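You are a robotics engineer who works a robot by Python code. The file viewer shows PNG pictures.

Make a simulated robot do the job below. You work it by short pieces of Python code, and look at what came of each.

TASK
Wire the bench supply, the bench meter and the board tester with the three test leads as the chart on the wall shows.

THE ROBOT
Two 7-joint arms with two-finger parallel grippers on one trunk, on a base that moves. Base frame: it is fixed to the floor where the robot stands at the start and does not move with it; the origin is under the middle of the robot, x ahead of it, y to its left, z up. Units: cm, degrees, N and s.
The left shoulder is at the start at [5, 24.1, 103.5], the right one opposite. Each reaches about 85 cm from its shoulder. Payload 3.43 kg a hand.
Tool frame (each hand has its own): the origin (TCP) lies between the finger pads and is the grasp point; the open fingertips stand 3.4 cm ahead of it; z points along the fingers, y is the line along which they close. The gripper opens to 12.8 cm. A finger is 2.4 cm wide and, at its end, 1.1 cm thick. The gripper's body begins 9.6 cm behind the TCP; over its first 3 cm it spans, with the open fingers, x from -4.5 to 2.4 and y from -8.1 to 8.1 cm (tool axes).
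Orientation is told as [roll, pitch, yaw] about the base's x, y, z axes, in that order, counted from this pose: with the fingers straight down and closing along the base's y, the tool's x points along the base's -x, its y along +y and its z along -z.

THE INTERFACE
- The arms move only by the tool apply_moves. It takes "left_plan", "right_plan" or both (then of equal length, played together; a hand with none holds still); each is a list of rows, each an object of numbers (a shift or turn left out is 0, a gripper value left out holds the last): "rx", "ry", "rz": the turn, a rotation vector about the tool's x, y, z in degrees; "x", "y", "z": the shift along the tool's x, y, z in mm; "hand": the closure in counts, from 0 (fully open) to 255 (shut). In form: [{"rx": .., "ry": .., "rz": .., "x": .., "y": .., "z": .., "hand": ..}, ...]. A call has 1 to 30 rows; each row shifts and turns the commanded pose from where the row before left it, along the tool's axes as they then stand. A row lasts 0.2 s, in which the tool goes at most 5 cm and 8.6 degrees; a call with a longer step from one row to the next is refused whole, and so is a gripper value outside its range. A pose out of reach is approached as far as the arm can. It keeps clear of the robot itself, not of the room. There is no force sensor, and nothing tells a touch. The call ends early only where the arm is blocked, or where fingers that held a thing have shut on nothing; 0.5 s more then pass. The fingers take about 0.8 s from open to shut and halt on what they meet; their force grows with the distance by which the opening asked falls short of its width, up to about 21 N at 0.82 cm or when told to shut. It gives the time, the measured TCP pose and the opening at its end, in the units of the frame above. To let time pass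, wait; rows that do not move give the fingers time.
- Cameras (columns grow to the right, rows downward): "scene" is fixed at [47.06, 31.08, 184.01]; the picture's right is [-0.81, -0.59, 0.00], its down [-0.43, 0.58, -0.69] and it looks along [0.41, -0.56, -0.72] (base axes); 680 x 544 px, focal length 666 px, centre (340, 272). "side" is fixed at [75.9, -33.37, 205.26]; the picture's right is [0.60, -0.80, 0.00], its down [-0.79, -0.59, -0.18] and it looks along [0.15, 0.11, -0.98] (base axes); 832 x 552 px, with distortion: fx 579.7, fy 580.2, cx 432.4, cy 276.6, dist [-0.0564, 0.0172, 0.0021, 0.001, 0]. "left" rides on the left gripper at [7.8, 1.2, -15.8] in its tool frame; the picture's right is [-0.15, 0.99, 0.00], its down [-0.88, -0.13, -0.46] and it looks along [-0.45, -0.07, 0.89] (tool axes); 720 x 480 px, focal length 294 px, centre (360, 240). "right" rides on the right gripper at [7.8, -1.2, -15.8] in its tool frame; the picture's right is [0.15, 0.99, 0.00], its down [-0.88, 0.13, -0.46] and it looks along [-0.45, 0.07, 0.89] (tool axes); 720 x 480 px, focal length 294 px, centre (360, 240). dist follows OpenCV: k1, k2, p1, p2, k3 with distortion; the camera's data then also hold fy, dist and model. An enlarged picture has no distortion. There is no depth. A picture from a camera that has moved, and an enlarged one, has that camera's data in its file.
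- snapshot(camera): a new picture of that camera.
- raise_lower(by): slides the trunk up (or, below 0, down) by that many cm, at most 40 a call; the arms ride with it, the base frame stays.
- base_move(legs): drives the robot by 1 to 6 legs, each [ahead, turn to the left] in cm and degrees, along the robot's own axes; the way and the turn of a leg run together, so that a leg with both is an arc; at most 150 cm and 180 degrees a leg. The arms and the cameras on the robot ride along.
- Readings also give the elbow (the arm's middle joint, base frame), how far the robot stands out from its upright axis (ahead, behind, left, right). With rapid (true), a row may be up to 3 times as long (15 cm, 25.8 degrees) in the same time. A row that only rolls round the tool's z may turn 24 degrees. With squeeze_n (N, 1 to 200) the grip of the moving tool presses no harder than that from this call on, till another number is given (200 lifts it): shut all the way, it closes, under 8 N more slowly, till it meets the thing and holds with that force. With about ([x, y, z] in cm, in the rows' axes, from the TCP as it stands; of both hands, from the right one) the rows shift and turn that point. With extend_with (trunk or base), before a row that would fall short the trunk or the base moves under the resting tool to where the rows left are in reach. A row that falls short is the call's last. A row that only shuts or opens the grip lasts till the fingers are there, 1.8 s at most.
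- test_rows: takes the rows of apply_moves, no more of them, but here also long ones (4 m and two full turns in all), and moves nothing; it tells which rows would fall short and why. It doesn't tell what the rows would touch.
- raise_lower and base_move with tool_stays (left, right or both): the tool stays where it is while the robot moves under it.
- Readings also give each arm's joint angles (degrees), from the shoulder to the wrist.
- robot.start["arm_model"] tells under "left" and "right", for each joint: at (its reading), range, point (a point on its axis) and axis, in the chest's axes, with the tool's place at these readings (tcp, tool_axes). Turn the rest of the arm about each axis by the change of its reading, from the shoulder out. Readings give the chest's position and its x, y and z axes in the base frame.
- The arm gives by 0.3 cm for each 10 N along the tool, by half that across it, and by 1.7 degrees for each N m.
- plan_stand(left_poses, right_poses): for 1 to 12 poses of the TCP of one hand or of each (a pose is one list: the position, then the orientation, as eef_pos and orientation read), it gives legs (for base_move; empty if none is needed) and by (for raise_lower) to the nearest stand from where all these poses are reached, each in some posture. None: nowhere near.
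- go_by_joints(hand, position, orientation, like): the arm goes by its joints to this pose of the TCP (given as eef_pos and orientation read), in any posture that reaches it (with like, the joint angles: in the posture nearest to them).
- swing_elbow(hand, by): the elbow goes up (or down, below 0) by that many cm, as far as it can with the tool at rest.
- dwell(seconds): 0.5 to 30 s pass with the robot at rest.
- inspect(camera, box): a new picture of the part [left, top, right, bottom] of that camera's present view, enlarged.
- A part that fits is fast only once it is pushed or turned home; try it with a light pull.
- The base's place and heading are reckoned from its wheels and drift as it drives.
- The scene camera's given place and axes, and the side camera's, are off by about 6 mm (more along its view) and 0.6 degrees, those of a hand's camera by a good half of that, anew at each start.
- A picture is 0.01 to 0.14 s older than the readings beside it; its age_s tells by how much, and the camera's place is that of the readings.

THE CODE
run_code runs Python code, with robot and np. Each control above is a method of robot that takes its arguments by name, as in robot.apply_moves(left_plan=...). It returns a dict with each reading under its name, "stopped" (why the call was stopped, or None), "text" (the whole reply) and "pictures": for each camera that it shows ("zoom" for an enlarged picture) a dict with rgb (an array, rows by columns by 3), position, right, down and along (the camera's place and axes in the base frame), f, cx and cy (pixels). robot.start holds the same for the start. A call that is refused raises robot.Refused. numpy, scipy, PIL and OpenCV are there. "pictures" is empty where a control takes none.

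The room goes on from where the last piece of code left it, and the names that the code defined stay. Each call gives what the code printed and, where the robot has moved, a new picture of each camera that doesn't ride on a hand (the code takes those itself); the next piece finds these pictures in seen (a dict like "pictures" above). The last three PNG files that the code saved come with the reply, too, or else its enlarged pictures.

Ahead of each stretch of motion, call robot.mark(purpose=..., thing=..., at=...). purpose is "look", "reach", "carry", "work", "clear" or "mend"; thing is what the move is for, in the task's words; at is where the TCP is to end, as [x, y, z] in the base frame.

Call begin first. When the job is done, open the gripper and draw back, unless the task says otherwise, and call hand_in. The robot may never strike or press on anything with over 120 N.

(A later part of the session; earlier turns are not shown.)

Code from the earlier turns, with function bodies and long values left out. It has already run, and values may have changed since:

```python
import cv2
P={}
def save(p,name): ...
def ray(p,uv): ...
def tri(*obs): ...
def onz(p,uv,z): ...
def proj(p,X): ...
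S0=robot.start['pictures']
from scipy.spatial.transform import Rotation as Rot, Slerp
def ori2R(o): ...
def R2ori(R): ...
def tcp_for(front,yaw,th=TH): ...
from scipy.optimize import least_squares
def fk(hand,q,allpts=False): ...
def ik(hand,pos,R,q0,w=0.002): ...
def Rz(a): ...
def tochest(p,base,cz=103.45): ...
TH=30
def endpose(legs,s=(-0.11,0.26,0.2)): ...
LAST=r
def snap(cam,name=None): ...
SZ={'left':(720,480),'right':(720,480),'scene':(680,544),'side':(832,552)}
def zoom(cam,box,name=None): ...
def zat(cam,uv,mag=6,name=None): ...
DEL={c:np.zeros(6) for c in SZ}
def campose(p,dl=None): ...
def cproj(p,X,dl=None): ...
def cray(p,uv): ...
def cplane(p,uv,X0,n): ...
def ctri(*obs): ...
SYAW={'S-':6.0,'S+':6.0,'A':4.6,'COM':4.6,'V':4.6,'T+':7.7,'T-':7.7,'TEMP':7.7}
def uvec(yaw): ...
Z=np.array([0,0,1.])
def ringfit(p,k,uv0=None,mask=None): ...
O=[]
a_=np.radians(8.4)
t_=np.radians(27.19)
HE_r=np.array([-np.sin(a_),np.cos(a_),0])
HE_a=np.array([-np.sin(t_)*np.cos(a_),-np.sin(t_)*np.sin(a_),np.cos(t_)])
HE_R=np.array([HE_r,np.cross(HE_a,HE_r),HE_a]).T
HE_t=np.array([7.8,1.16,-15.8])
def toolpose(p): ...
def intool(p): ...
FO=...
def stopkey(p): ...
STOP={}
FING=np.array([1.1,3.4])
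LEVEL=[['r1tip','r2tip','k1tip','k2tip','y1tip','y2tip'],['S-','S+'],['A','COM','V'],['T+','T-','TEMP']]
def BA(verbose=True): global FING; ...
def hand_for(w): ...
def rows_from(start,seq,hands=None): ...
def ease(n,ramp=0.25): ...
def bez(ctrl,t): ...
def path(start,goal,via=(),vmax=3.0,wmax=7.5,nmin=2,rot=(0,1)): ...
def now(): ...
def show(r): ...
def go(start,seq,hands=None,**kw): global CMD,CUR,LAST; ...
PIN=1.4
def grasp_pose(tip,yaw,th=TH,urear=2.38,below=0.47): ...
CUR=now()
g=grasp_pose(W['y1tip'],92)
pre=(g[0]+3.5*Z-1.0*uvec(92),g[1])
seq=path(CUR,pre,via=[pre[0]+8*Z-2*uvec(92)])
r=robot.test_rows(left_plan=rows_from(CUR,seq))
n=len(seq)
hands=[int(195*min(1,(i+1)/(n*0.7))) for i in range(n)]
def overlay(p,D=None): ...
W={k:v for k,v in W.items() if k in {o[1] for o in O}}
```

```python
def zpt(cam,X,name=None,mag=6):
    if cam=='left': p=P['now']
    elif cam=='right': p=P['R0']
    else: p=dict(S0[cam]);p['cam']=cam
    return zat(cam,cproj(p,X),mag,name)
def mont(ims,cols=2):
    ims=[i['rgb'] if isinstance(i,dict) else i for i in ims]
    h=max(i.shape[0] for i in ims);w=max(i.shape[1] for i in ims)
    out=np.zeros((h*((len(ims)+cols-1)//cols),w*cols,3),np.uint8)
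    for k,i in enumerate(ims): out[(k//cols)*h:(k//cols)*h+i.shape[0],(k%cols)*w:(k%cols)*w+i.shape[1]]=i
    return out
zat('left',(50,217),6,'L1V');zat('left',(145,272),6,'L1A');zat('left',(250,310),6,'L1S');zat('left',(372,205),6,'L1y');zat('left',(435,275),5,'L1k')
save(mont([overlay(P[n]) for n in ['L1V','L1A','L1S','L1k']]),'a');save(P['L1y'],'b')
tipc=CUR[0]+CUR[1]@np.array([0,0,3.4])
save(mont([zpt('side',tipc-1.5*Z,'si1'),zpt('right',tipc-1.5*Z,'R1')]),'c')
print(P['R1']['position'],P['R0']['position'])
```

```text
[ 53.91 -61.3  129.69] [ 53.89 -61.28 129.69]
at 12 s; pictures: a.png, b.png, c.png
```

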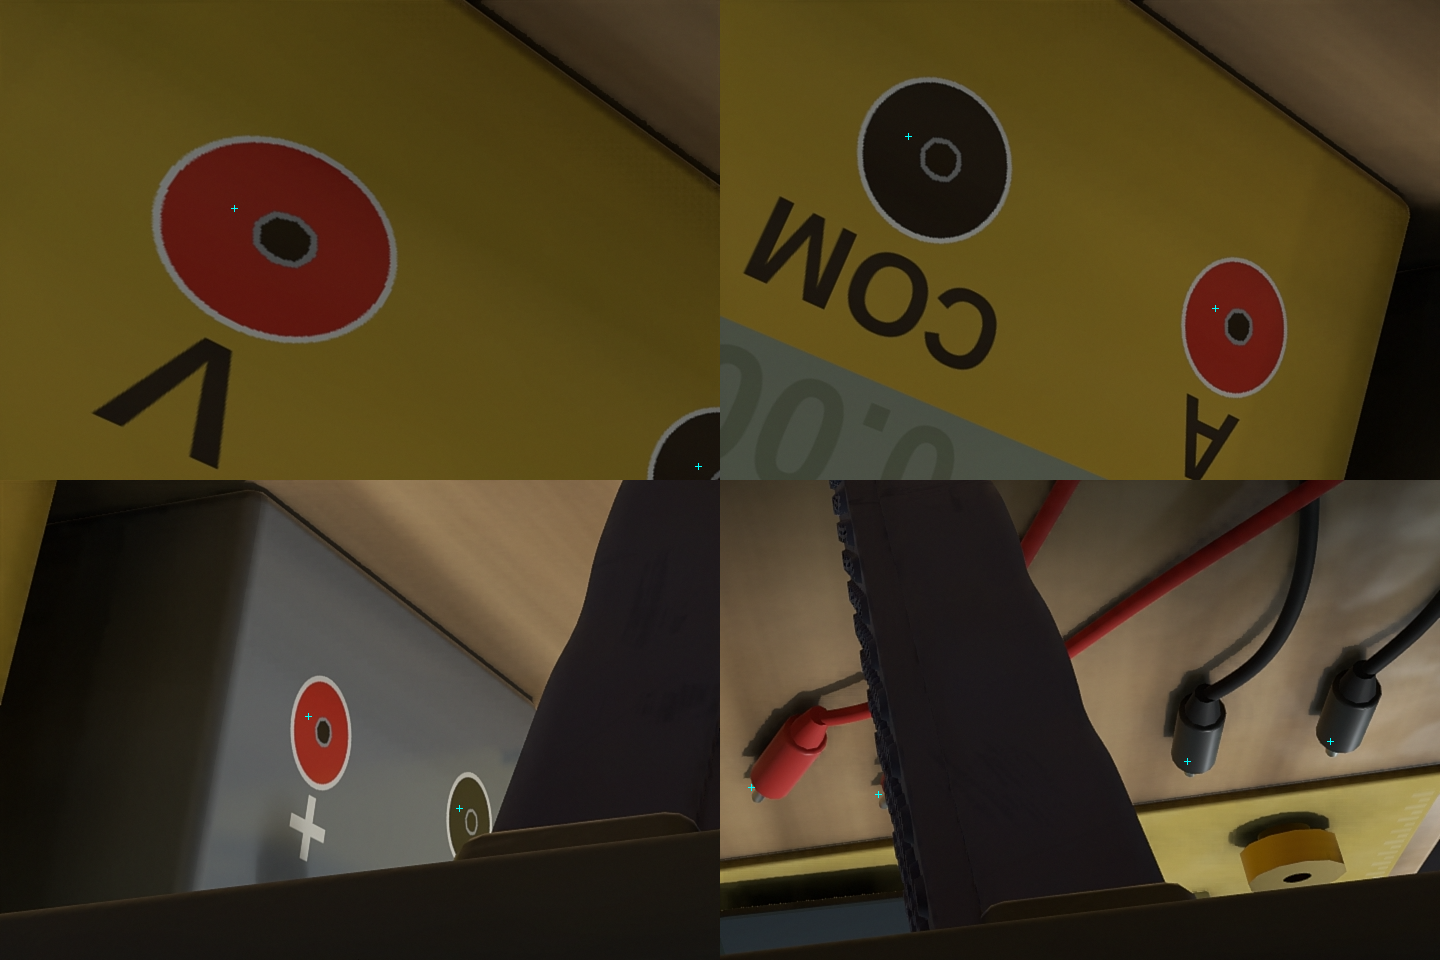

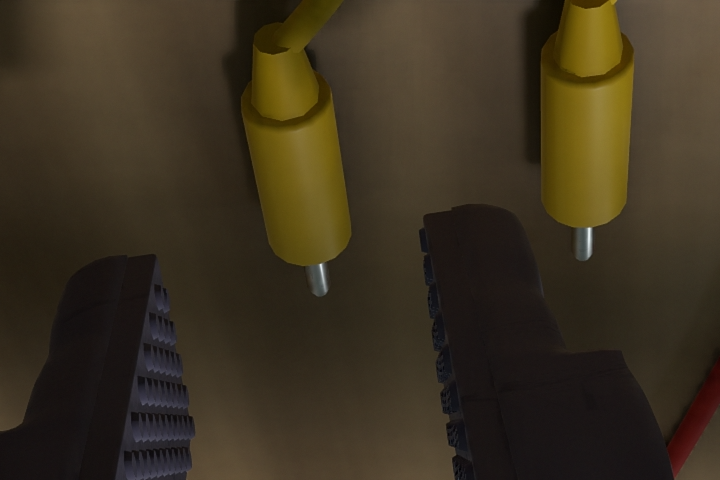

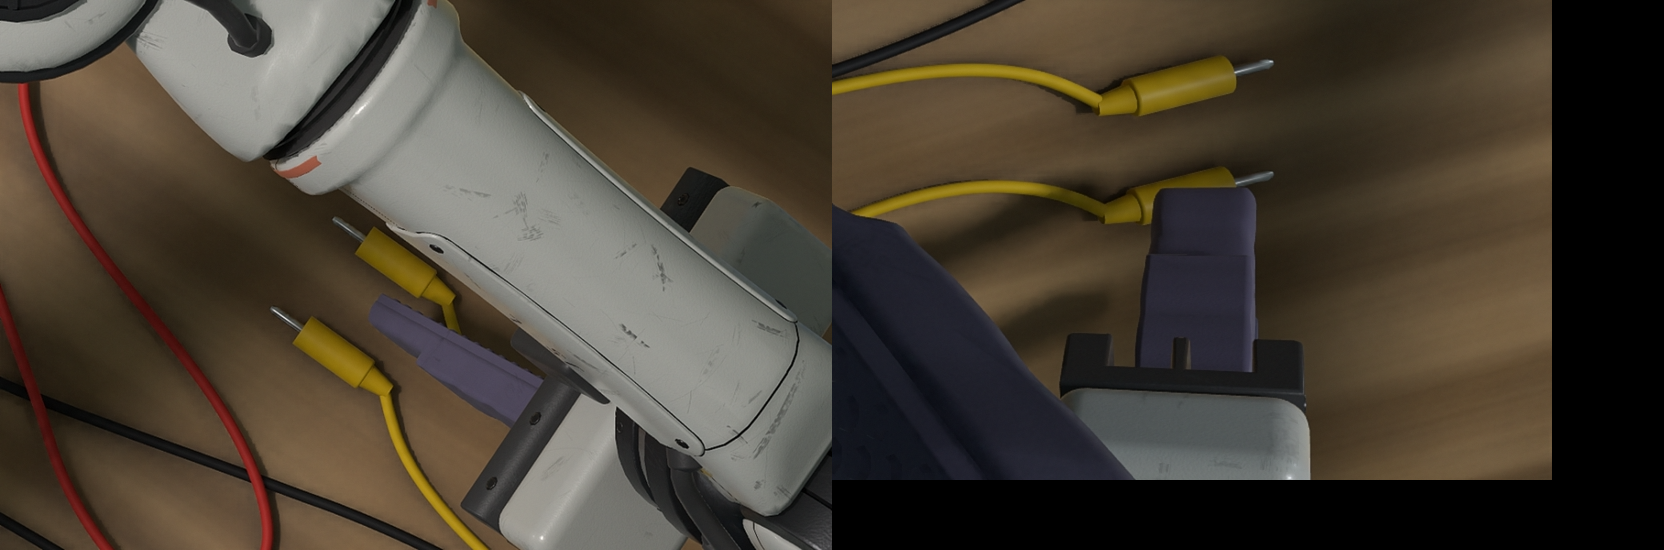

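```python
PRI={}
def setprior(p,r):
    o,R=campose(p,np.zeros(6));Rt=ori2R(r['left_orientation']);o2=np.array(r['left_eef_pos'])+Rt@HE_t
    PRI[stopkey(p)]=np.r_[0.5*R.T@(o2-o),0.5*np.degrees(Rot.from_matrix(R.T@Rt@HE_R).as_rotvec())]
setprior(P['L0'],dict(left_orientation=[0.1,0.1,-23.6],left_eef_pos=[83.63,-44.41,111.65]));setprior(P['L1'],LAST)
def stopd(p):
    k=stopkey(p);return STOP.get(k,PRI.get(k,np.zeros(6)))
def campose(p,dl=None):
    R=np.array([p['right'],p['down'],p['along']],float).T
    U,_,Vt=np.linalg.svd(R);R=U@Vt
    d=DEL[p['cam']]+stopd(p) if dl is None else dl
    return np.array(p['position'],float)+R@d[:3],R@Rot.from_rotvec(np.radians(d[3:])).as_matrix()
def toolpose(p):
    o,R=campose(p,stopd(p));Rt=R@HE_R.T;return o-Rt@HE_t,Rt
import inspect as _i
def BA(verbose=True):
    global FING
    cams=list(SZ);pts=sorted({o[1] for o in O});stops=sorted({stopkey(P[o[0]]) for o in O if P[o[0]]['cam']=='left'})
    base={}
    for n in {o[0] for o in O}: base[n]=campose(P[n],np.zeros(6))
    def unpack(x):
        D={c:x[6*i:6*i+6] for i,c in enumerate(cams)};k=24
        X={n:x[k+3*i:k+3*i+3] for i,n in enumerate(pts)};k+=3*len(pts)
        S={s:x[k+6*i:k+6*i+6] for i,s in enumerate(stops)};k+=6*len(stops)
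        return D,X,S,x[k:k+2]
    o0=np.array([base[o[0]][0] for o in O]);R0_=np.array([base[o[0]][1] for o in O])
    ci=np.array([cams.index(P[o[0]]['cam']) for o in O]);pi=np.array([pts.index(o[1]) for o in O])
    si=np.array([stops.index(stopkey(P[o[0]])) if P[o[0]]['cam']=='left' else len(stops) for o in O])
    F=np.array([P[o[0]]['f'] for o in O]);C=np.array([[P[o[0]]['cx'],P[o[0]]['cy']] for o in O]);UV=np.array([o[2] for o in O]);SG=np.array([o[3] for o in O])
    def res(x):
        D,X,S,fg=unpack(x)
        dl=np.array([D[c] for c in cams])[ci]+np.array([S[s] for s in stops]+[np.zeros(6)])[si]
        XX=np.array([X[n] for n in pts])[pi]
        v=np.einsum('ni,nij->nj',XX-o0,R0_)-dl[:,:3]
        v=Rot.from_rotvec(np.radians(dl[:,3:])).inv().apply(v)
        r=[((C+F[:,None]*v[:,:2]/v[:,2:]-UV)/SG[:,None]).ravel()]
        for c in cams:
            r.append(D[c]/(np.array([1,1,1.3,.7,.7,.7]) if c in('scene','side') else np.array([.25,.25,.35,.3,.3,.3])))
        for s in stops: r.append((S[s]-PRI.get(s,0))/np.array([.08,.08,.08,.07,.07,.07]))
        for n,s,y,uv in FO: r.append((cproj(intool(P[n]),[s[0]*fg[0],s[1]*y,fg[1]],D['left'])-uv)/4)
        r.append((fg-[1.15,3.4])/[.1,.04])
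        for g in LEVEL:
            z=np.array([X[n][2] for n in g]);r.append((z-z.mean())/(.03 if 'tip' in g[0] else .005))
        r.append([(X['S+'][2]-X['A'][2])/.03,(X['T+'][2]-X['A'][2])/.03])
        return np.concatenate(r)
    x0=np.concatenate([DEL[c] for c in cams]+[W[n] for n in pts]+[STOP.get(s,np.zeros(6)) for s in stops]+[FING])
    s=least_squares(res,x0,loss='soft_l1',f_scale=2)
    D,X,S,FING=unpack(s.x);DEL.update(D);W.update(X);STOP.update(S)
    sd=np.sqrt(np.diag(np.linalg.inv(s.jac.T@s.jac)));Ds,Xs,_,_=unpack(sd)
    rr=s.fun[:2*len(O)].reshape(-1,2)
    print('rms',np.sqrt((rr**2).mean()),[(O[i][0],O[i][1],rr[i].round(1)) for i in range(len(O)) if np.abs(rr[i]).max()>2.])
    if verbose:
        for c in cams: print(c,D[c],Ds[c])
        for n in pts: print(n,X[n],Xs[n])
        for k in stops: print(np.array(k[1:]),S[k]-PRI.get(k,0))
        print(FING)
for n,k,uv in [('L1V','V',(285,239)),('L1A','COM',(220,160)),('L1A','A',(518,327)),('L1S','S+',(323,252))]:
    u,v=ringfit(P[n],k,uv);print(n,k,uv,u,v);O.append((n,k,u,0.6))
O.append(('L1S','S-',np.array([471.5,342]),1.2))
# tip of the rounded pin, seen from behind, lies a little inside its outline
for n,k,uv in [('L1y','y1tip',(320,293.5)),('L1y','y2tip',(583.5,258.5)),('L1k','r1tip',(36,319.5)),('L1k','k1tip',(469,294)),('L1k','k2tip',(611,273))]:
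    O.append((n,k,np.array(uv),2.0))
FO+=[('L1y',(1,1),1.5,(421,216)),('L1y',(1,-1),1.5,(159,254))]
BA()
print(toolpose(P['L1'])[0],R2ori(toolpose(P['L1'])[1]),CMD[0])
for n,s,y,uv in FO: print(cproj(intool(P[n]),[s[0]*FING[0],s[1]*y,FING[1]],DEL['left'])-uv)
```

```text
L1V V (285, 239) [281.74 239.88] [-0.02  0.03  1.08]
L1A COM (220, 160) [218.04 160.06] [-0.02  0.01  1.08]
L1A A (518, 327) [516.33 327.17] [-0.03  0.02  1.08]
L1S S+ (323, 252) [321.84 252.57] [-0.04  0.02  1.06]
rms 0.3377258320699613 []
left [-0.17 -0.24 -0.32  0.14 -0.13  0.22] [0.05 0.04 0.08 0.07 0.13 0.12]
right [ 0.24 -0.1   0.    0.25  0.1  -0.05] [0.15 0.16 0.17 0.11 0.13 0.14]
scene [-1.04 -0.43  0.45 -0.07  0.22  0.02] [0.42 0.34 0.41 0.14 0.18 0.15]
side [ 0.55 -0.05  0.27  0.46 -0.19 -0.13] [0.58 0.71 0.35 0.33 0.27 0.15]
A [105.9  -28.18  83.99] [0.11 0.12 0.13]
COM [106.34 -33.74  83.99] [0.11 0.11 0.13]
S+ [102.48 -19.86  84.  ] [0.11 0.13 0.13]
S- [101.79 -13.55  84.  ] [0.12 0.15 0.13]
T+ [103.52 -48.55  83.99] [0.11 0.09 0.13]
T- [104.23 -53.67  83.99] [0.12 0.1  0.13]
TEMP [104.93 -58.78  83.99] [0.12 0.11 0.13]
V [106.78 -39.29  83.99] [0.12 0.1  0.13]
k1tip [ 75.31 -12.75  80.61] [0.1  0.14 0.13]
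k2tip [ 71.44 -13.15  80.61] [0.1  0.14 0.13]
r1tip [ 87.49 -14.21  80.63] [0.09 0.14 0.13]
r2tip [ 83.97 -12.78  80.63] [0.09 0.14 0.13]
y1tip [ 86.81 -31.51  80.61] [0.07 0.09 0.13]
y2tip [ 82.92 -31.65  80.63] [0.07 0.09 0.13]
[ 77.13 -40.6  127.55] [ 0.04 -0.04 -0.01 -0.01  0.02 -0.04]
[ 86.47 -51.82  96.85] [-0.01 -0.03 -0.07  0.03 -0.02  0.02]
[1.16 3.39]
[ 87.04 -37.14  87.08] [ -0.19 -30.17  92.23] [ 87.19 -37.22  87.01]
[-1.18  1.71]
[-1.66  3.71]
[-3.13 -2.17]
[ 3.52 -4.02]
[-2.14  1.48]
[4.13 0.26]
at 12 s; pictures: none, as the robot has not moved
```

```python
PL=dict(pin=1.4,rp=0.18,Lb=2.7,rb=0.62,Lt=3.7,rt=0.32)
def plug_lines(p,tip,u,PLd=None):
    d=PLd or PL;u=u/np.linalg.norm(u);o,R=campose(p)
    a=np.cross(u,tip-o);a/=np.linalg.norm(a);b=np.cross(u,a)
    an=np.linspace(0,2*np.pi,40);c=np.outer(np.cos(an),a)+np.outer(np.sin(an),b)
    f=tip-d['pin']*u
    L=[f+d['rb']*c,f-d['Lb']*u+d['rb']*c,f-d['Lt']*u+d['rt']*c,tip+0.02*c]
    for s in(1,-1):
        L.append(np.array([f+s*d['rb']*a,f-d['Lb']*u+s*d['rb']*a]));L.append(np.array([f+s*d['rp']*a,tip-0.25*u+s*d['rp']*a]))
    return [cproj(p,l) for l in L]
def draw(im,lines,col=(0,255,255)):
    im=im.copy()
    for l in lines: cv2.polylines(im,[np.round((l-.5)*16).astype(np.int32)],False,col,1,cv2.LINE_AA,4)
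    return im
def crop(im,c,h=110,s=3):
    c=np.round(c).astype(int);pad=np.pad(im,((h,h),(h,h),(0,0)))
    c=np.clip(c,0,[im.shape[1],im.shape[0]])
    return cv2.resize(pad[c[1]:c[1]+2*h,c[0]:c[0]+2*h],None,fx=s,fy=s,interpolation=cv2.INTER_CUBIC)
def sub(p,c,h=100,s=3):
    c=np.clip(np.round(c).astype(int),0,[p['rgb'].shape[1],p['rgb'].shape[0]]);q=dict(p);q['rgb']=crop(p['rgb'],c,h,s);q['f']=p['f']*s;q['cx']=(p['cx']-c[0]+h)*s;q['cy']=(p['cy']-c[1]+h)*s
    return q
ims=[]
for n,h,s in [('si_pl2',100,2.5),('sc_pl2',100,2.5),('L0y',125,2),('R0y',125,2),('L1y',166,1.5)]:
    q=sub(P[n],cproj(P[n],W['y1tip']-2.5*uvec(92)),h,s)
    ims.append(draw(q['rgb'],plug_lines(q,W['y1tip'],uvec(92))))
save(mont(ims,3),'a')
```

```text
at 12 s; pictures: a.png
```

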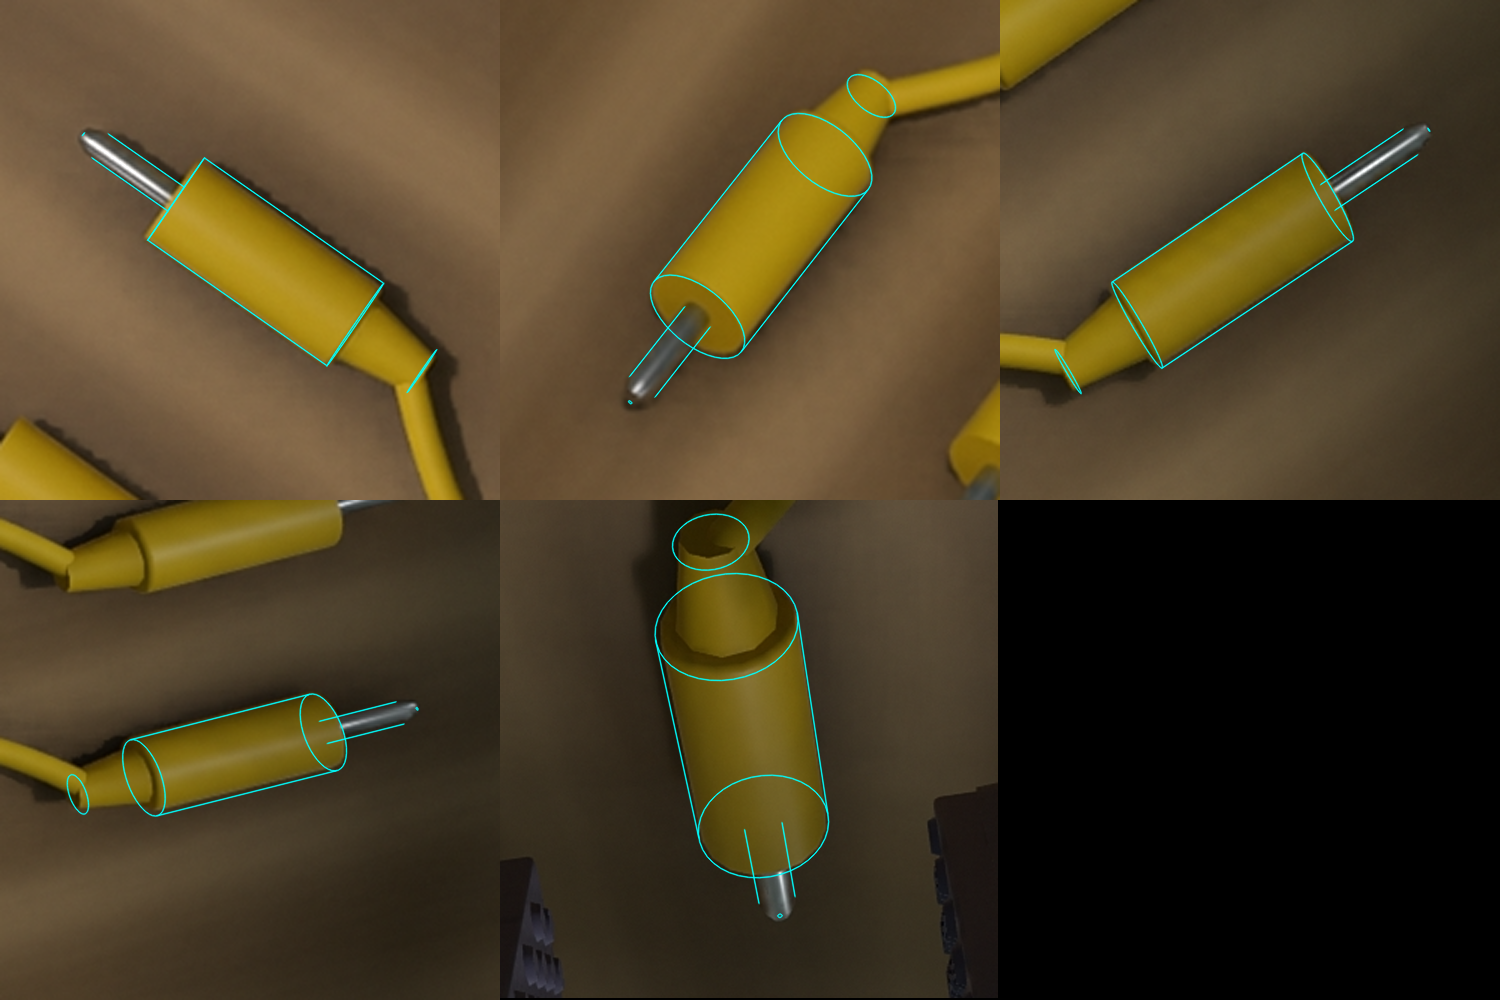

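```python
PL.update(pin=1.38,rp=0.16,rb=0.6,rt=0.3);PIN=1.38
def go(start,seq,hands=None,**kw):
    global LAST,CUR,CMD
    r=robot.apply_moves(left_plan=rows_from(start,seq,hands),**kw);LAST=r;show(r)
    CMD=seq[-1];now();setprior(P['now'],r);CUR=toolpose(P['now'])
    print('pose',CUR[0],R2ori(CUR[1]),'err',CUR[0]-CMD[0],R2ori(CUR[1])-R2ori(CMD[1]))
    return r
CUR=toolpose(P['L1'])
g=grasp_pose(W['y1tip'],92);print(g[0])
seq=path(CUR,g,vmax=1.5)
go(CUR,seq)
P['L2']=P['now'];p=zat('left',(362,225),6,'L2y')
def finger_lines(p,T,w):
    L=[]
    for s in(1,-1):
        L.append(cproj(p,T[0]+np.array([[1.16,s*w/2,0],[1.16,s*w/2,3.4],[-1.16,s*w/2,3.4],[-1.16,s*w/2,0]])@T[1].T))
    return L
ims=[draw(p['rgb'],plug_lines(p,W['y1tip'],uvec(92)))]
for c in ['side','right']:
    q=zpt(c,W['y1tip']-2.5*uvec(92));q=sub(q,cproj(q,W['y1tip']-2.5*uvec(92)),120,2)
    ims.append(draw(q['rgb'],finger_lines(q,CUR,3.0)))
save(mont(ims,2),'a')
```

```text
[ 86.97 -35.93  83.69]
t 12.6 stopped None [86.95, -35.73, 83.78] [0.2, -29.9, 91.9] w 2.99 q [94.1, 12.4, -113.1, 81.9, -80.9, 98.5, 2.6] elbow [86.01, -19.72, 114.86] chest [41.56, -31.87, 113.46]
pose [ 86.95 -35.79  83.76] [  0.23 -29.79  91.9 ] err [-0.02  0.14  0.07] [ 0.23  0.21 -0.1 ]
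at 13 s; pictures: scene, side, a.png
```

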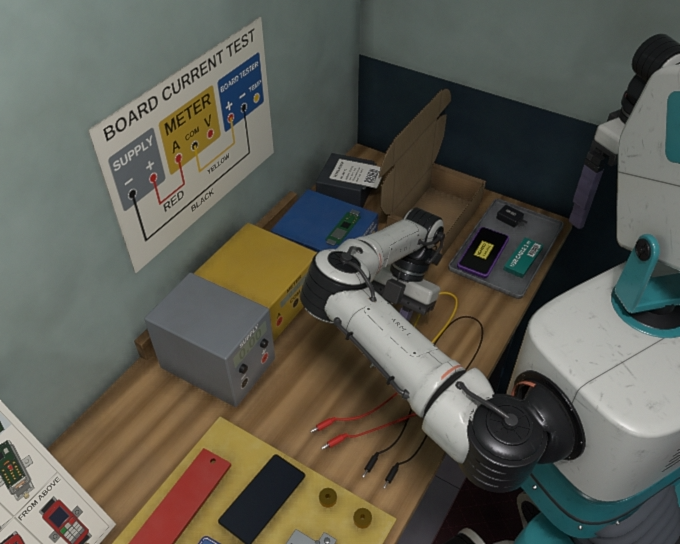

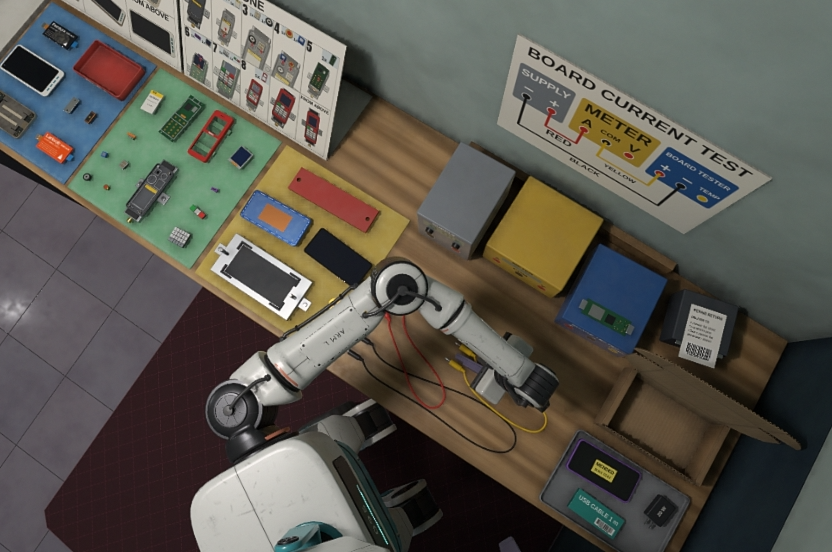

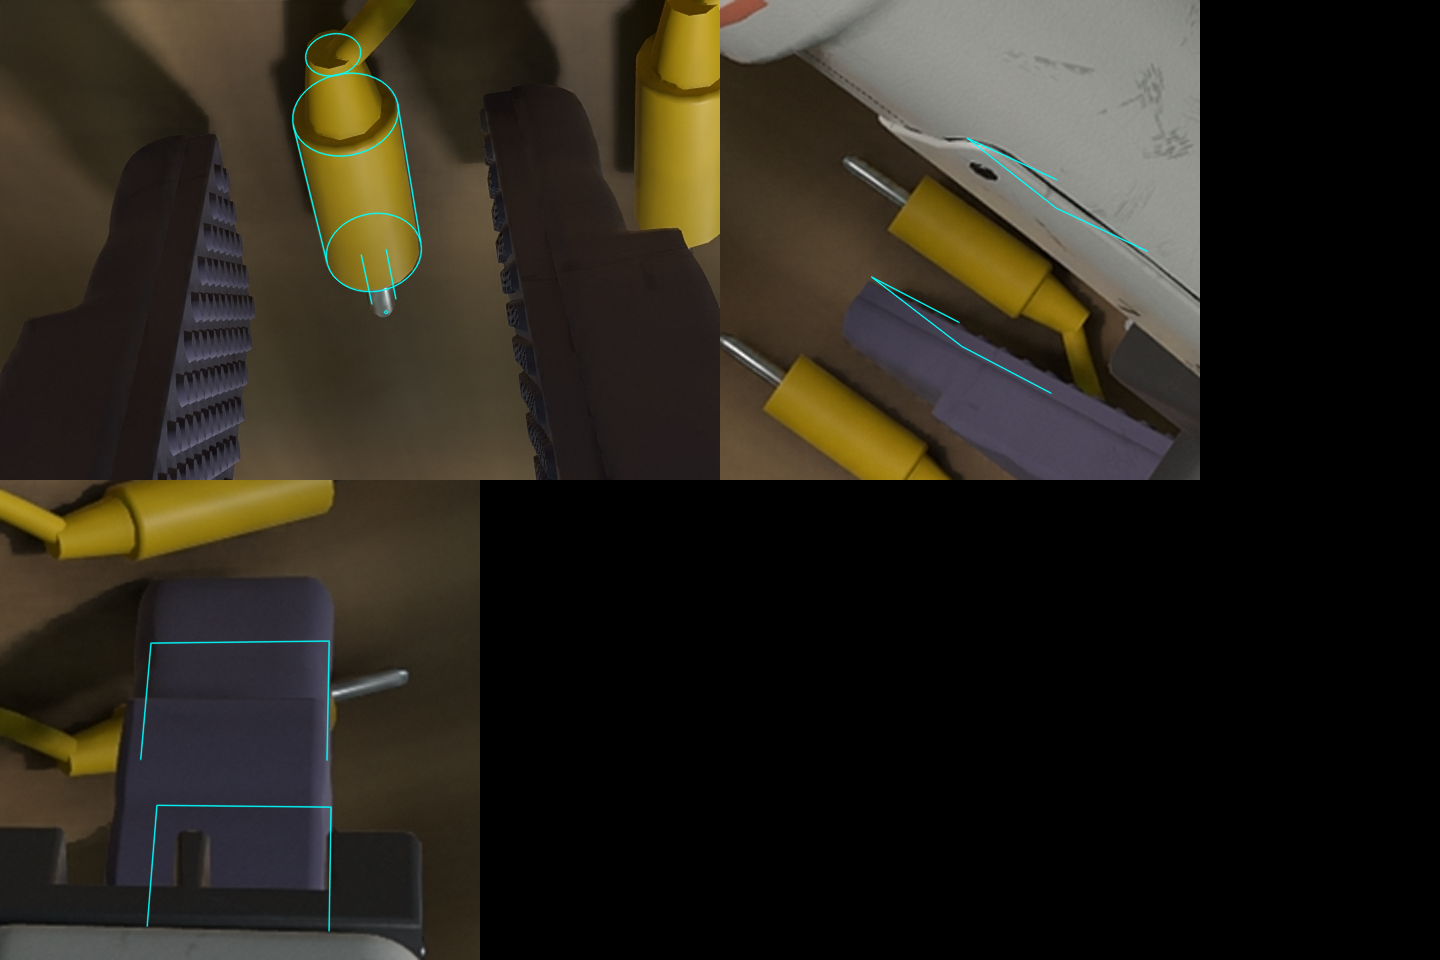

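```python
O.append(('L2y','y1tip',np.array([384.5,313.5]),2.0))
g=grasp_pose(W['y1tip'],92,urear=2.45)
g=(g[0],CUR[1])
go(CUR,[g,g],[None,255])
def grasp_view(tip,yaw,name):
    p=zat('left',(362,225),6,name)
    ims=[draw(p['rgb'],plug_lines(p,tip,uvec(yaw))),p['rgb']]
    for c in ['side','right']:
        q=zpt(c,tip-2.5*uvec(yaw),name+c);q=sub(q,cproj(q,tip-2.5*uvec(yaw)),120,2)
        ims.append(draw(q['rgb'],finger_lines(q,CUR,LAST['left_gripper_width'])+plug_lines(q,tip,uvec(yaw))))
    save(mont(ims,2),'a')
    print('tip in tool',CUR[1].T@(tip-CUR[0]))
grasp_view(W['y1tip'],92,'L3y')
```

```text
t 13.7 stopped None [87.09, -36.05, 83.53] [0.2, -29.8, 91.9] w 1.09 q [93.9, 11.9, -113.1, 81.1, -81.0, 98.5, 2.2] elbow [85.55, -19.47, 114.89] chest [41.56, -31.87, 113.46]
pose [ 87.09 -36.1   83.57] [  0.21 -29.71  91.9 ] err [ 0.12 -0.1  -0.12] [-0.02  0.08 -0.  ]
tip in tool [-2.53  0.11  4.84]
at 14 s; pictures: scene, side, a.png
```

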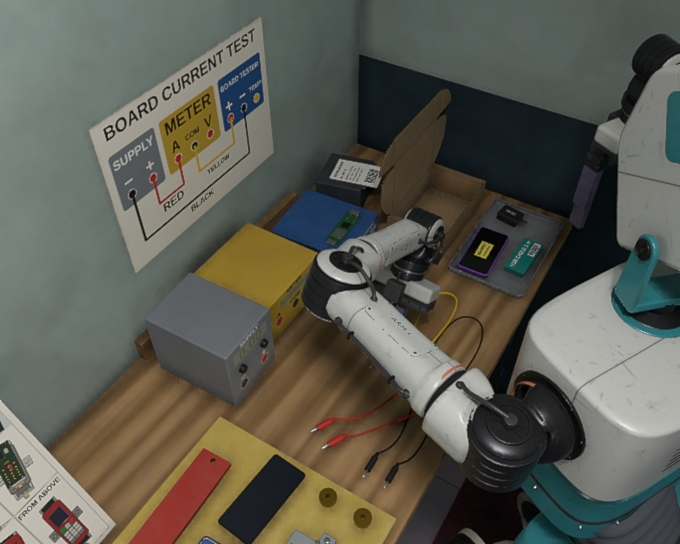

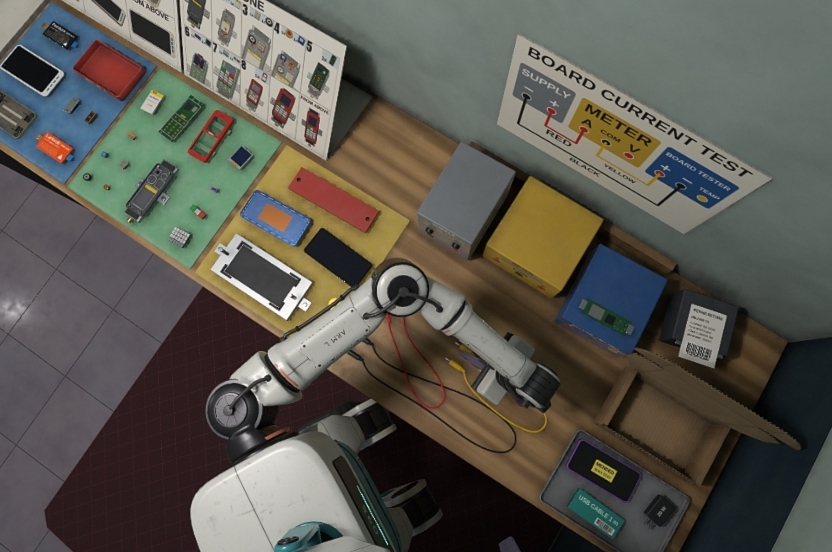

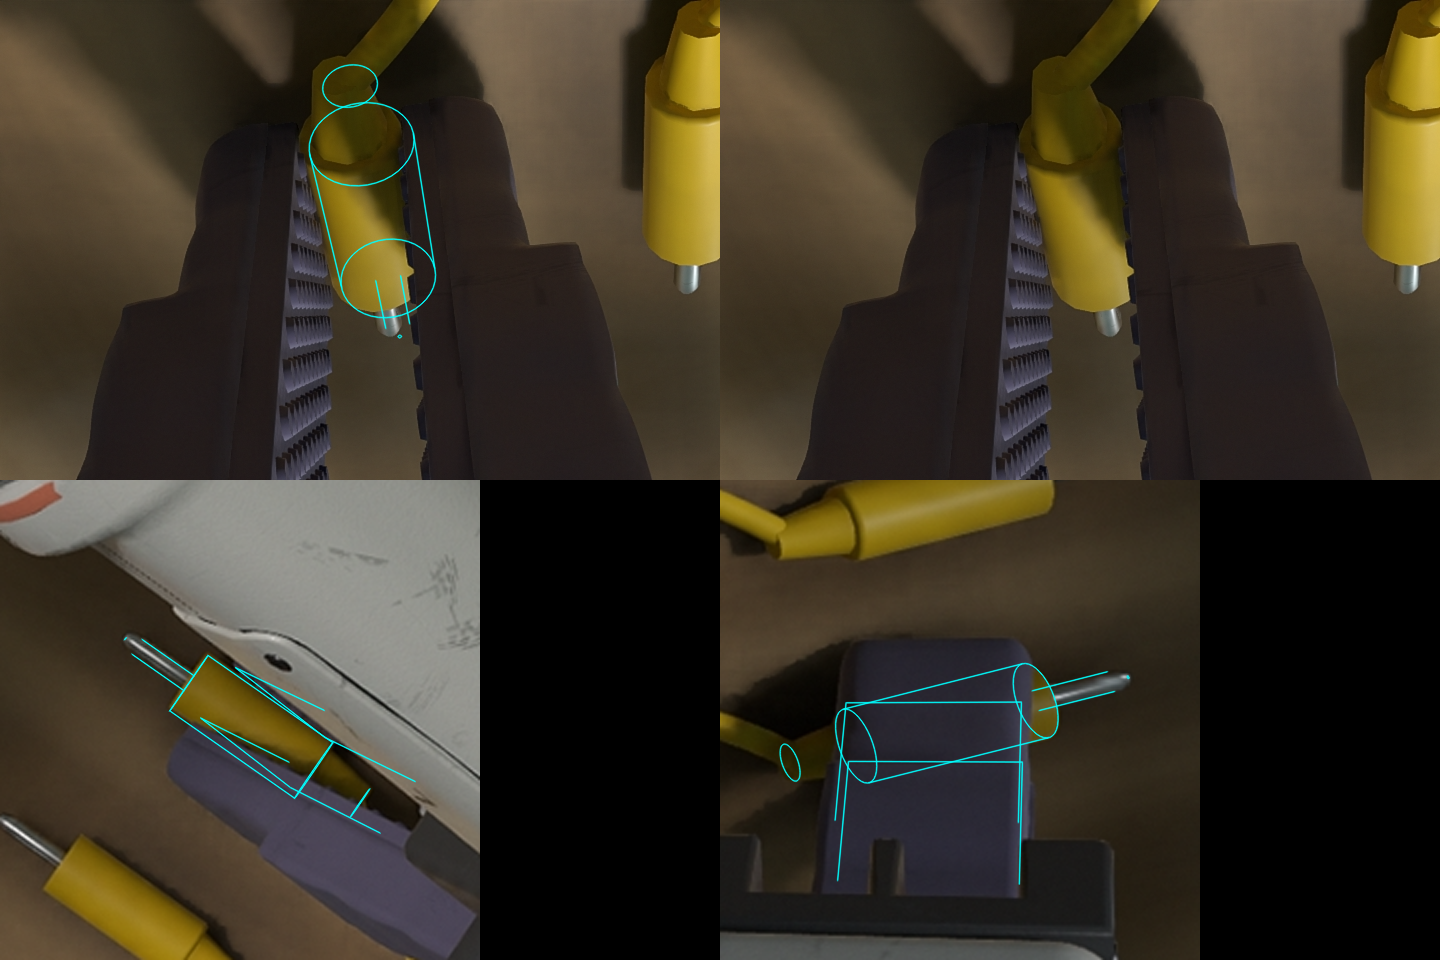

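```python
O.append(('L3y','y2tip',np.array([687,290.5]),2.0));O.append(('L3y','y1tip',np.array([390.5,333]),3.0))
BA(False)
CUR=toolpose(P['L3y']);print(CUR[0])
def tip_in_tool(p,uv,guess):
    q=intool(p);o,R=campose(q,DEL['left']);d=R@np.array([(uv[0]-p['cx'])/p['f'],(uv[1]-p['cy'])/p['f'],1]);d/=np.linalg.norm(d)
    return o+d*((guess-o)@d)
TIP=tip_in_tool(P['L3y'],(390.5,333),CUR[1].T@(W['y1tip']-CUR[0]));print(TIP)
for a,b,ks in [('S-','S+',['S-','S+']),('A','V',['A','COM','V']),('T+','TEMP',['T+','T-','TEMP'])]:
    d=W[b]-W[a];y=np.degrees(np.arctan2(d[0],-d[1]));print(a,y)
    for k in ks: SYAW[k]=y
PITCH=-29.8
def sock_pose(k,gap):
    R=ori2R([0,PITCH,SYAW[k]]);return W[k]-gap*uvec(SYAW[k])-R@TIP,R
def carry(k,gap=1.0,up=7,back=5,test=True):
    pre=sock_pose(k,gap)
    seq=path(CUR,pre,via=[CUR[0]+up*Z,pre[0]-back*uvec(SYAW[k])+2*Z],vmax=2.6,rot=(0.03,0.97))
    r=robot.test_rows(left_plan=rows_from(CUR,seq));print(len(seq),r['text'])
    if 'every row is in reach' in r['text']: return seq
seq=carry('T+')
if seq:
    robot.mark(purpose='carry',thing='yellow test lead plug to board tester +',at=[float(v) for v in sock_pose('T+',-PIN)[0]])
    go(CUR,seq)
def sock_view(k,name):
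    P[name]=P['now'];tip=CUR[0]+CUR[1]@TIP;u=CUR[1]@ori2R([0,PITCH,0]).T@uvec(0)
    p=zat('left',(366,240),6,name+'z')
    axis=lambda q:[cproj(q,np.array([W[k],W[k]-1.0*uvec(SYAW[k])]))]
    ims=[draw(p['rgb'],axis(p)+plug_lines(p,tip,u)[:4]),overlay(P[name])]
    for c in ['side','scene','right']:
        q=zpt(c,(tip+W[k])/2,name+c);q=sub(q,cproj(q,tip),80,3);P[name+c+'s']=q
        ims.append(overlay(q,{'t':tip,'s':W[k]}))
    save(mont(ims[:2],2),'a');save(mont(ims[2:],3),'b')
    n=uvec(SYAW[k]);print('tip-socket (n,l,z)',np.array([n,np.cross(Z,n),Z])@(tip-W[k]))
sock_view('T+','L4')
```

```text
rms 0.3381390067979805 []
[ 87.03 -36.07  83.61]
[-2.48 -0.01  4.88]
S- 6.2255146207449545
A 4.498254964537588
T+ 7.823761378277792
15 every row is in reach
t 17.0 stopped None [98.05, -49.31, 87.09] [0.0, -29.7, 7.8] w 1.09 q [98.8, 5.9, -114.1, 77.0, -105.8, 76.4, -73.0] elbow [84.77, -22.88, 117.4] chest [41.56, -31.89, 113.46]
pose [ 98.1  -49.36  86.98] [  0.03 -29.65   7.84] err [ 0.06 -0.05  0.01] [0.03 0.15 0.02]
tip-socket (n,l,z) [-0.95 -0.06  0.  ]
at 17 s; pictures: scene, side, a.png, b.png
```

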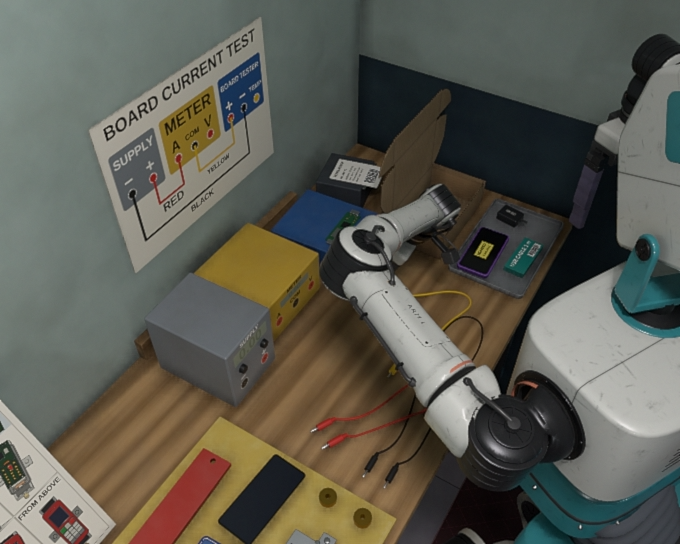

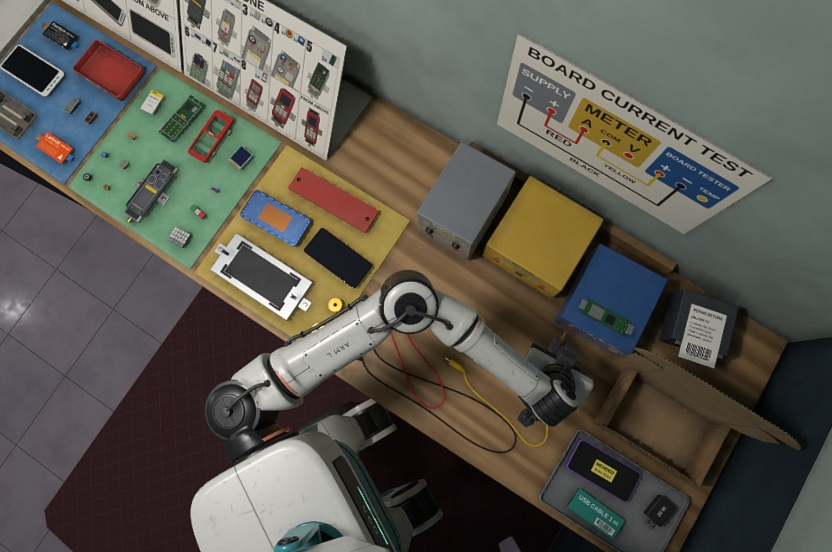

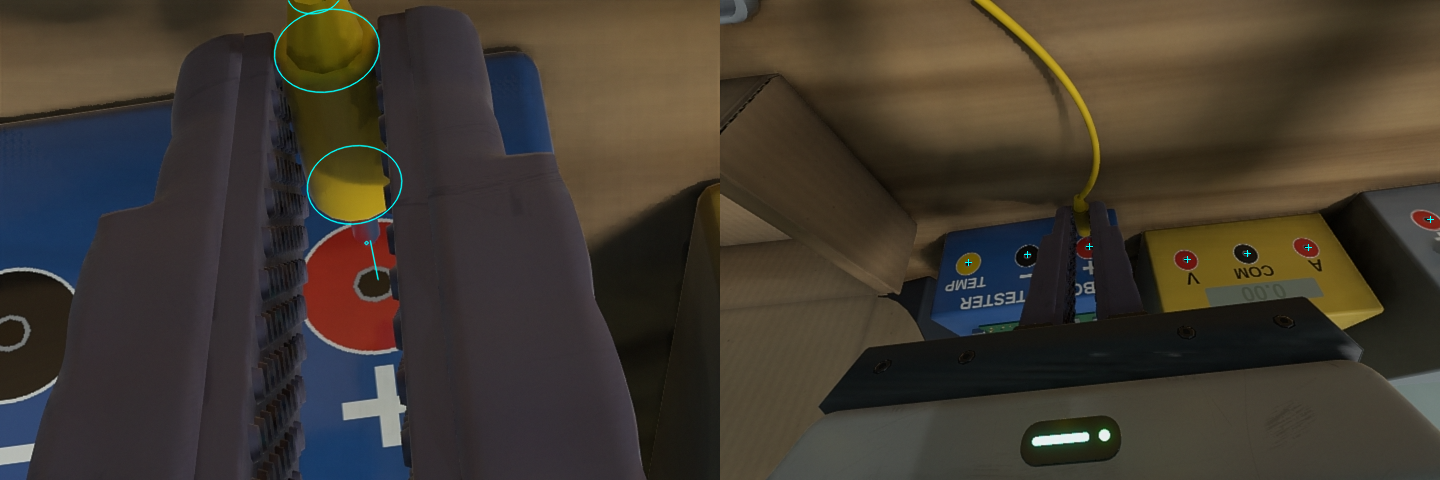

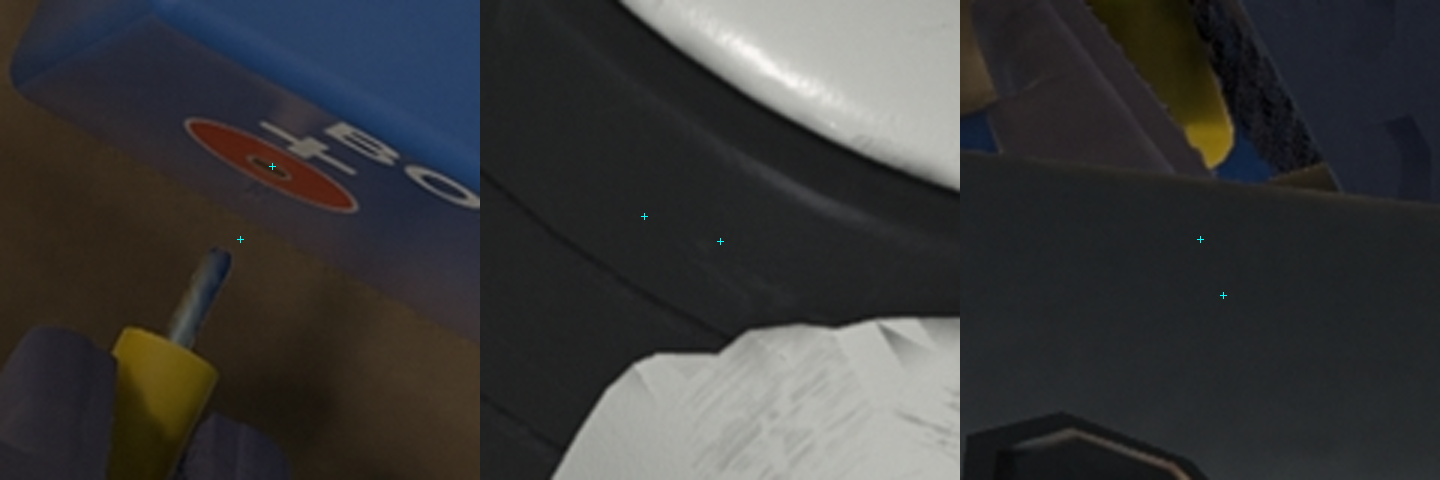

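```python
def add_socks(name,ks):
    ims=[]
    for k in ks:
        n=name+k;p=zpt('left',W[k],n)
        u,v=ringfit(p,k);ok=abs(v[2]-1.06)<0.04
        print(k,u,v,ok)
        if ok: O.append((n,k,u,0.7))
        nn=uvec(SYAW[k]);l=np.cross(Z,nn);an=np.linspace(0,2*np.pi,60)
        q=sub(p,u,140,1);ims.append(draw(q['rgb'],[cproj(q,W[k]+v[0]*l+v[1]*Z+rr*(np.outer(np.cos(an),l)+np.outer(np.sin(an),Z))) for rr in(v[2],0.05)]))
    return mont(ims,len(ims))
save(add_socks('L4',['TEMP','V','COM','A']),'a')
O.append(('L4z','T+',np.array([376,285.5]),1.5));O.append(('L4z','T-',np.array([9.5,333.5]),1.5))
BA()
def rel(k,X): 
    n=uvec(SYAW[k]);return np.array([n,np.cross(Z,n),Z])@(X-W[k])
CUR=toolpose(P['L4']);print('model',rel('T+',CUR[0]+CUR[1]@TIP))
X,e=ctri((P['L4z'],(366.5,243)),(P['L4sides'],(224.5,247)));print(rel('T+',X),e,CUR[1].T@(X-CUR[0]),TIP)
q=P['L4sides'];u=CUR[1]@ori2R([0,PITCH,0]).T@uvec(0)
q2=sub(P['L4z'],(366,243),80,3)
save(mont([draw(q['rgb'],plug_lines(q,CUR[0]+CUR[1]@TIP,u)),draw(q['rgb'],plug_lines(q,X,u)),draw(q2['rgb'],plug_lines(q2,X,u)+[cproj(q2,np.array([W['T+'],W['T+']-uvec(SYAW['T+'])]))])],3),'b')
```

```text
TEMP [362.92 244.3 ] [0.05 0.09 1.06] True
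V [353.89 245.96] [-0.13  0.06  1.06] True
COM [352.56 245.04] [-0.17  0.04  1.06] True
A [348.18 243.73] [-0.22  0.03  1.06] True
rms 0.3313047435963393 []
left [-0.19 -0.24 -0.38  0.13 -0.08  0.26] [0.05 0.04 0.07 0.07 0.12 0.1 ]
right [ 0.18 -0.07 -0.05  0.25  0.1  -0.04] [0.14 0.16 0.17 0.11 0.12 0.13]
scene [-1.14 -0.55  0.19 -0.1   0.23  0.01] [0.38 0.33 0.36 0.14 0.16 0.14]
side [ 0.64 -0.01  0.01  0.52 -0.22 -0.13] [0.58 0.71 0.31 0.33 0.27 0.13]
A [106.02 -28.16  83.96] [0.08 0.09 0.08]
COM [106.46 -33.73  83.96] [0.08 0.08 0.09]
S+ [102.58 -19.82  83.97] [0.08 0.11 0.08]
S- [101.89 -13.49  83.97] [0.09 0.12 0.08]
T+ [103.63 -48.57  83.96] [0.08 0.07 0.09]
T- [104.34 -53.71  83.96] [0.09 0.07 0.09]
TEMP [105.04 -58.83  83.96] [0.09 0.08 0.09]
V [106.9  -39.29  83.96] [0.08 0.08 0.09]
k1tip [ 75.36 -12.7   80.58] [0.08 0.12 0.09]
k2tip [ 71.47 -13.1   80.59] [0.09 0.12 0.09]
r1tip [ 87.56 -14.16  80.6 ] [0.07 0.11 0.09]
r2tip [ 84.04 -12.73  80.6 ] [0.08 0.12 0.09]
y1tip [ 86.88 -31.5   80.59] [0.05 0.08 0.09]
y2tip [ 82.97 -31.64  80.59] [0.05 0.07 0.09]
[ 77.13 -40.6  127.55] [ 0.04 -0.01  0.01 -0.03  0.01 -0.05]
[ 83.55 -50.28  96.75] [ 0.01 -0.04 -0.1   0.02  0.03  0.03]
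[ 86.35 -50.47  93.61] [-0.04 -0.03  0.    0.01 -0.01 -0.  ]
[ 86.47 -51.82  96.85] [-0.07 -0.04 -0.06  0.04 -0.05  0.01]
[ 86.47 -50.77  93.49] [ 0.03  0.04  0.01 -0.01  0.01  0.  ]
[1.16 3.38]
model [-1.13  0.    0.02]
[-1.13  0.03  0.02] [0.04 0.04] [-2.48  0.02  4.88] [-2.48 -0.01  4.88]
at 17 s; pictures: a.png, b.png
```

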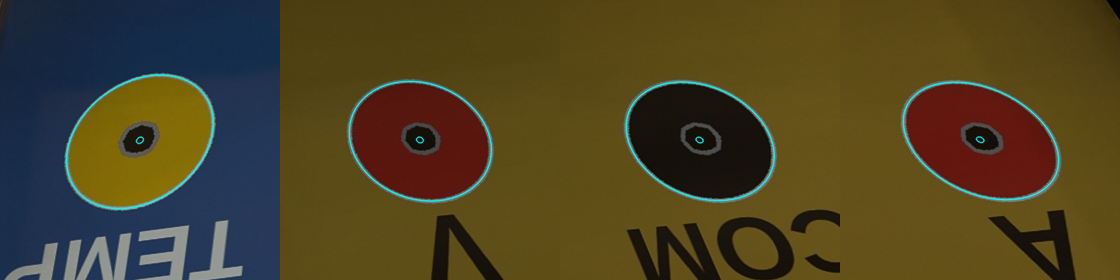

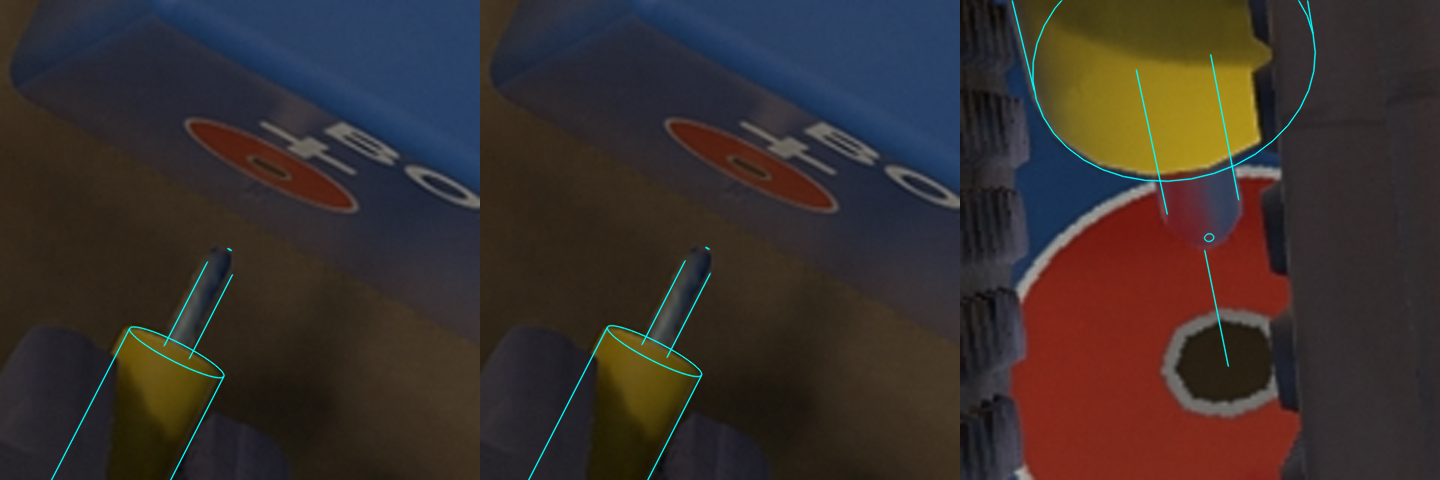

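```python
def line(start,d,n):
    return [(start[0]+d*s,start[1]) for s in ease(n,0.3)]
def nlz(k,v):
    n=uvec(SYAW[k]);return v[0]*n+v[1]*np.cross(Z,n)+v[2]*Z
robot.mark(purpose='work',thing='yellow test lead plug into board tester +',at=[float(v) for v in sock_pose('T+',-PIN)[0]])
go(CUR,line(CUR,nlz('T+',[1.13+0.3,-0.01,-0.02]),5))
def in_view(k,name):
    P[name]=P['now']
    p=zat('left',(366,232),6,name+'z');q=zpt('side',W[k],name+'side');q=sub(q,cproj(q,W[k]-0.8*uvec(SYAW[k])),80,3);P[name+'sides']=q
    P[name+'zs']=sub(p,(366,275),80,3)
    save(mont([P[name+'zs']['rgb'],overlay(q,{'s':W[k]}),p['rgb'][:,120:600]],3),'b')
in_view('T+','L5')
```

```text
t 18.3 stopped None [99.54, -49.27, 87.02] [0.0, -29.5, 7.9] w 1.09 q [98.3, 6.2, -114.2, 74.4, -105.5, 75.4, -75.6] elbow [84.77, -22.36, 117.25] chest [41.54, -31.87, 113.47]
pose [ 99.56 -49.3   87.  ] [ -0.01 -29.57   7.92] err [ 0.15 -0.14  0.02] [-0.09  0.08  0.09]
at 18 s; pictures: scene, side, b.png
```

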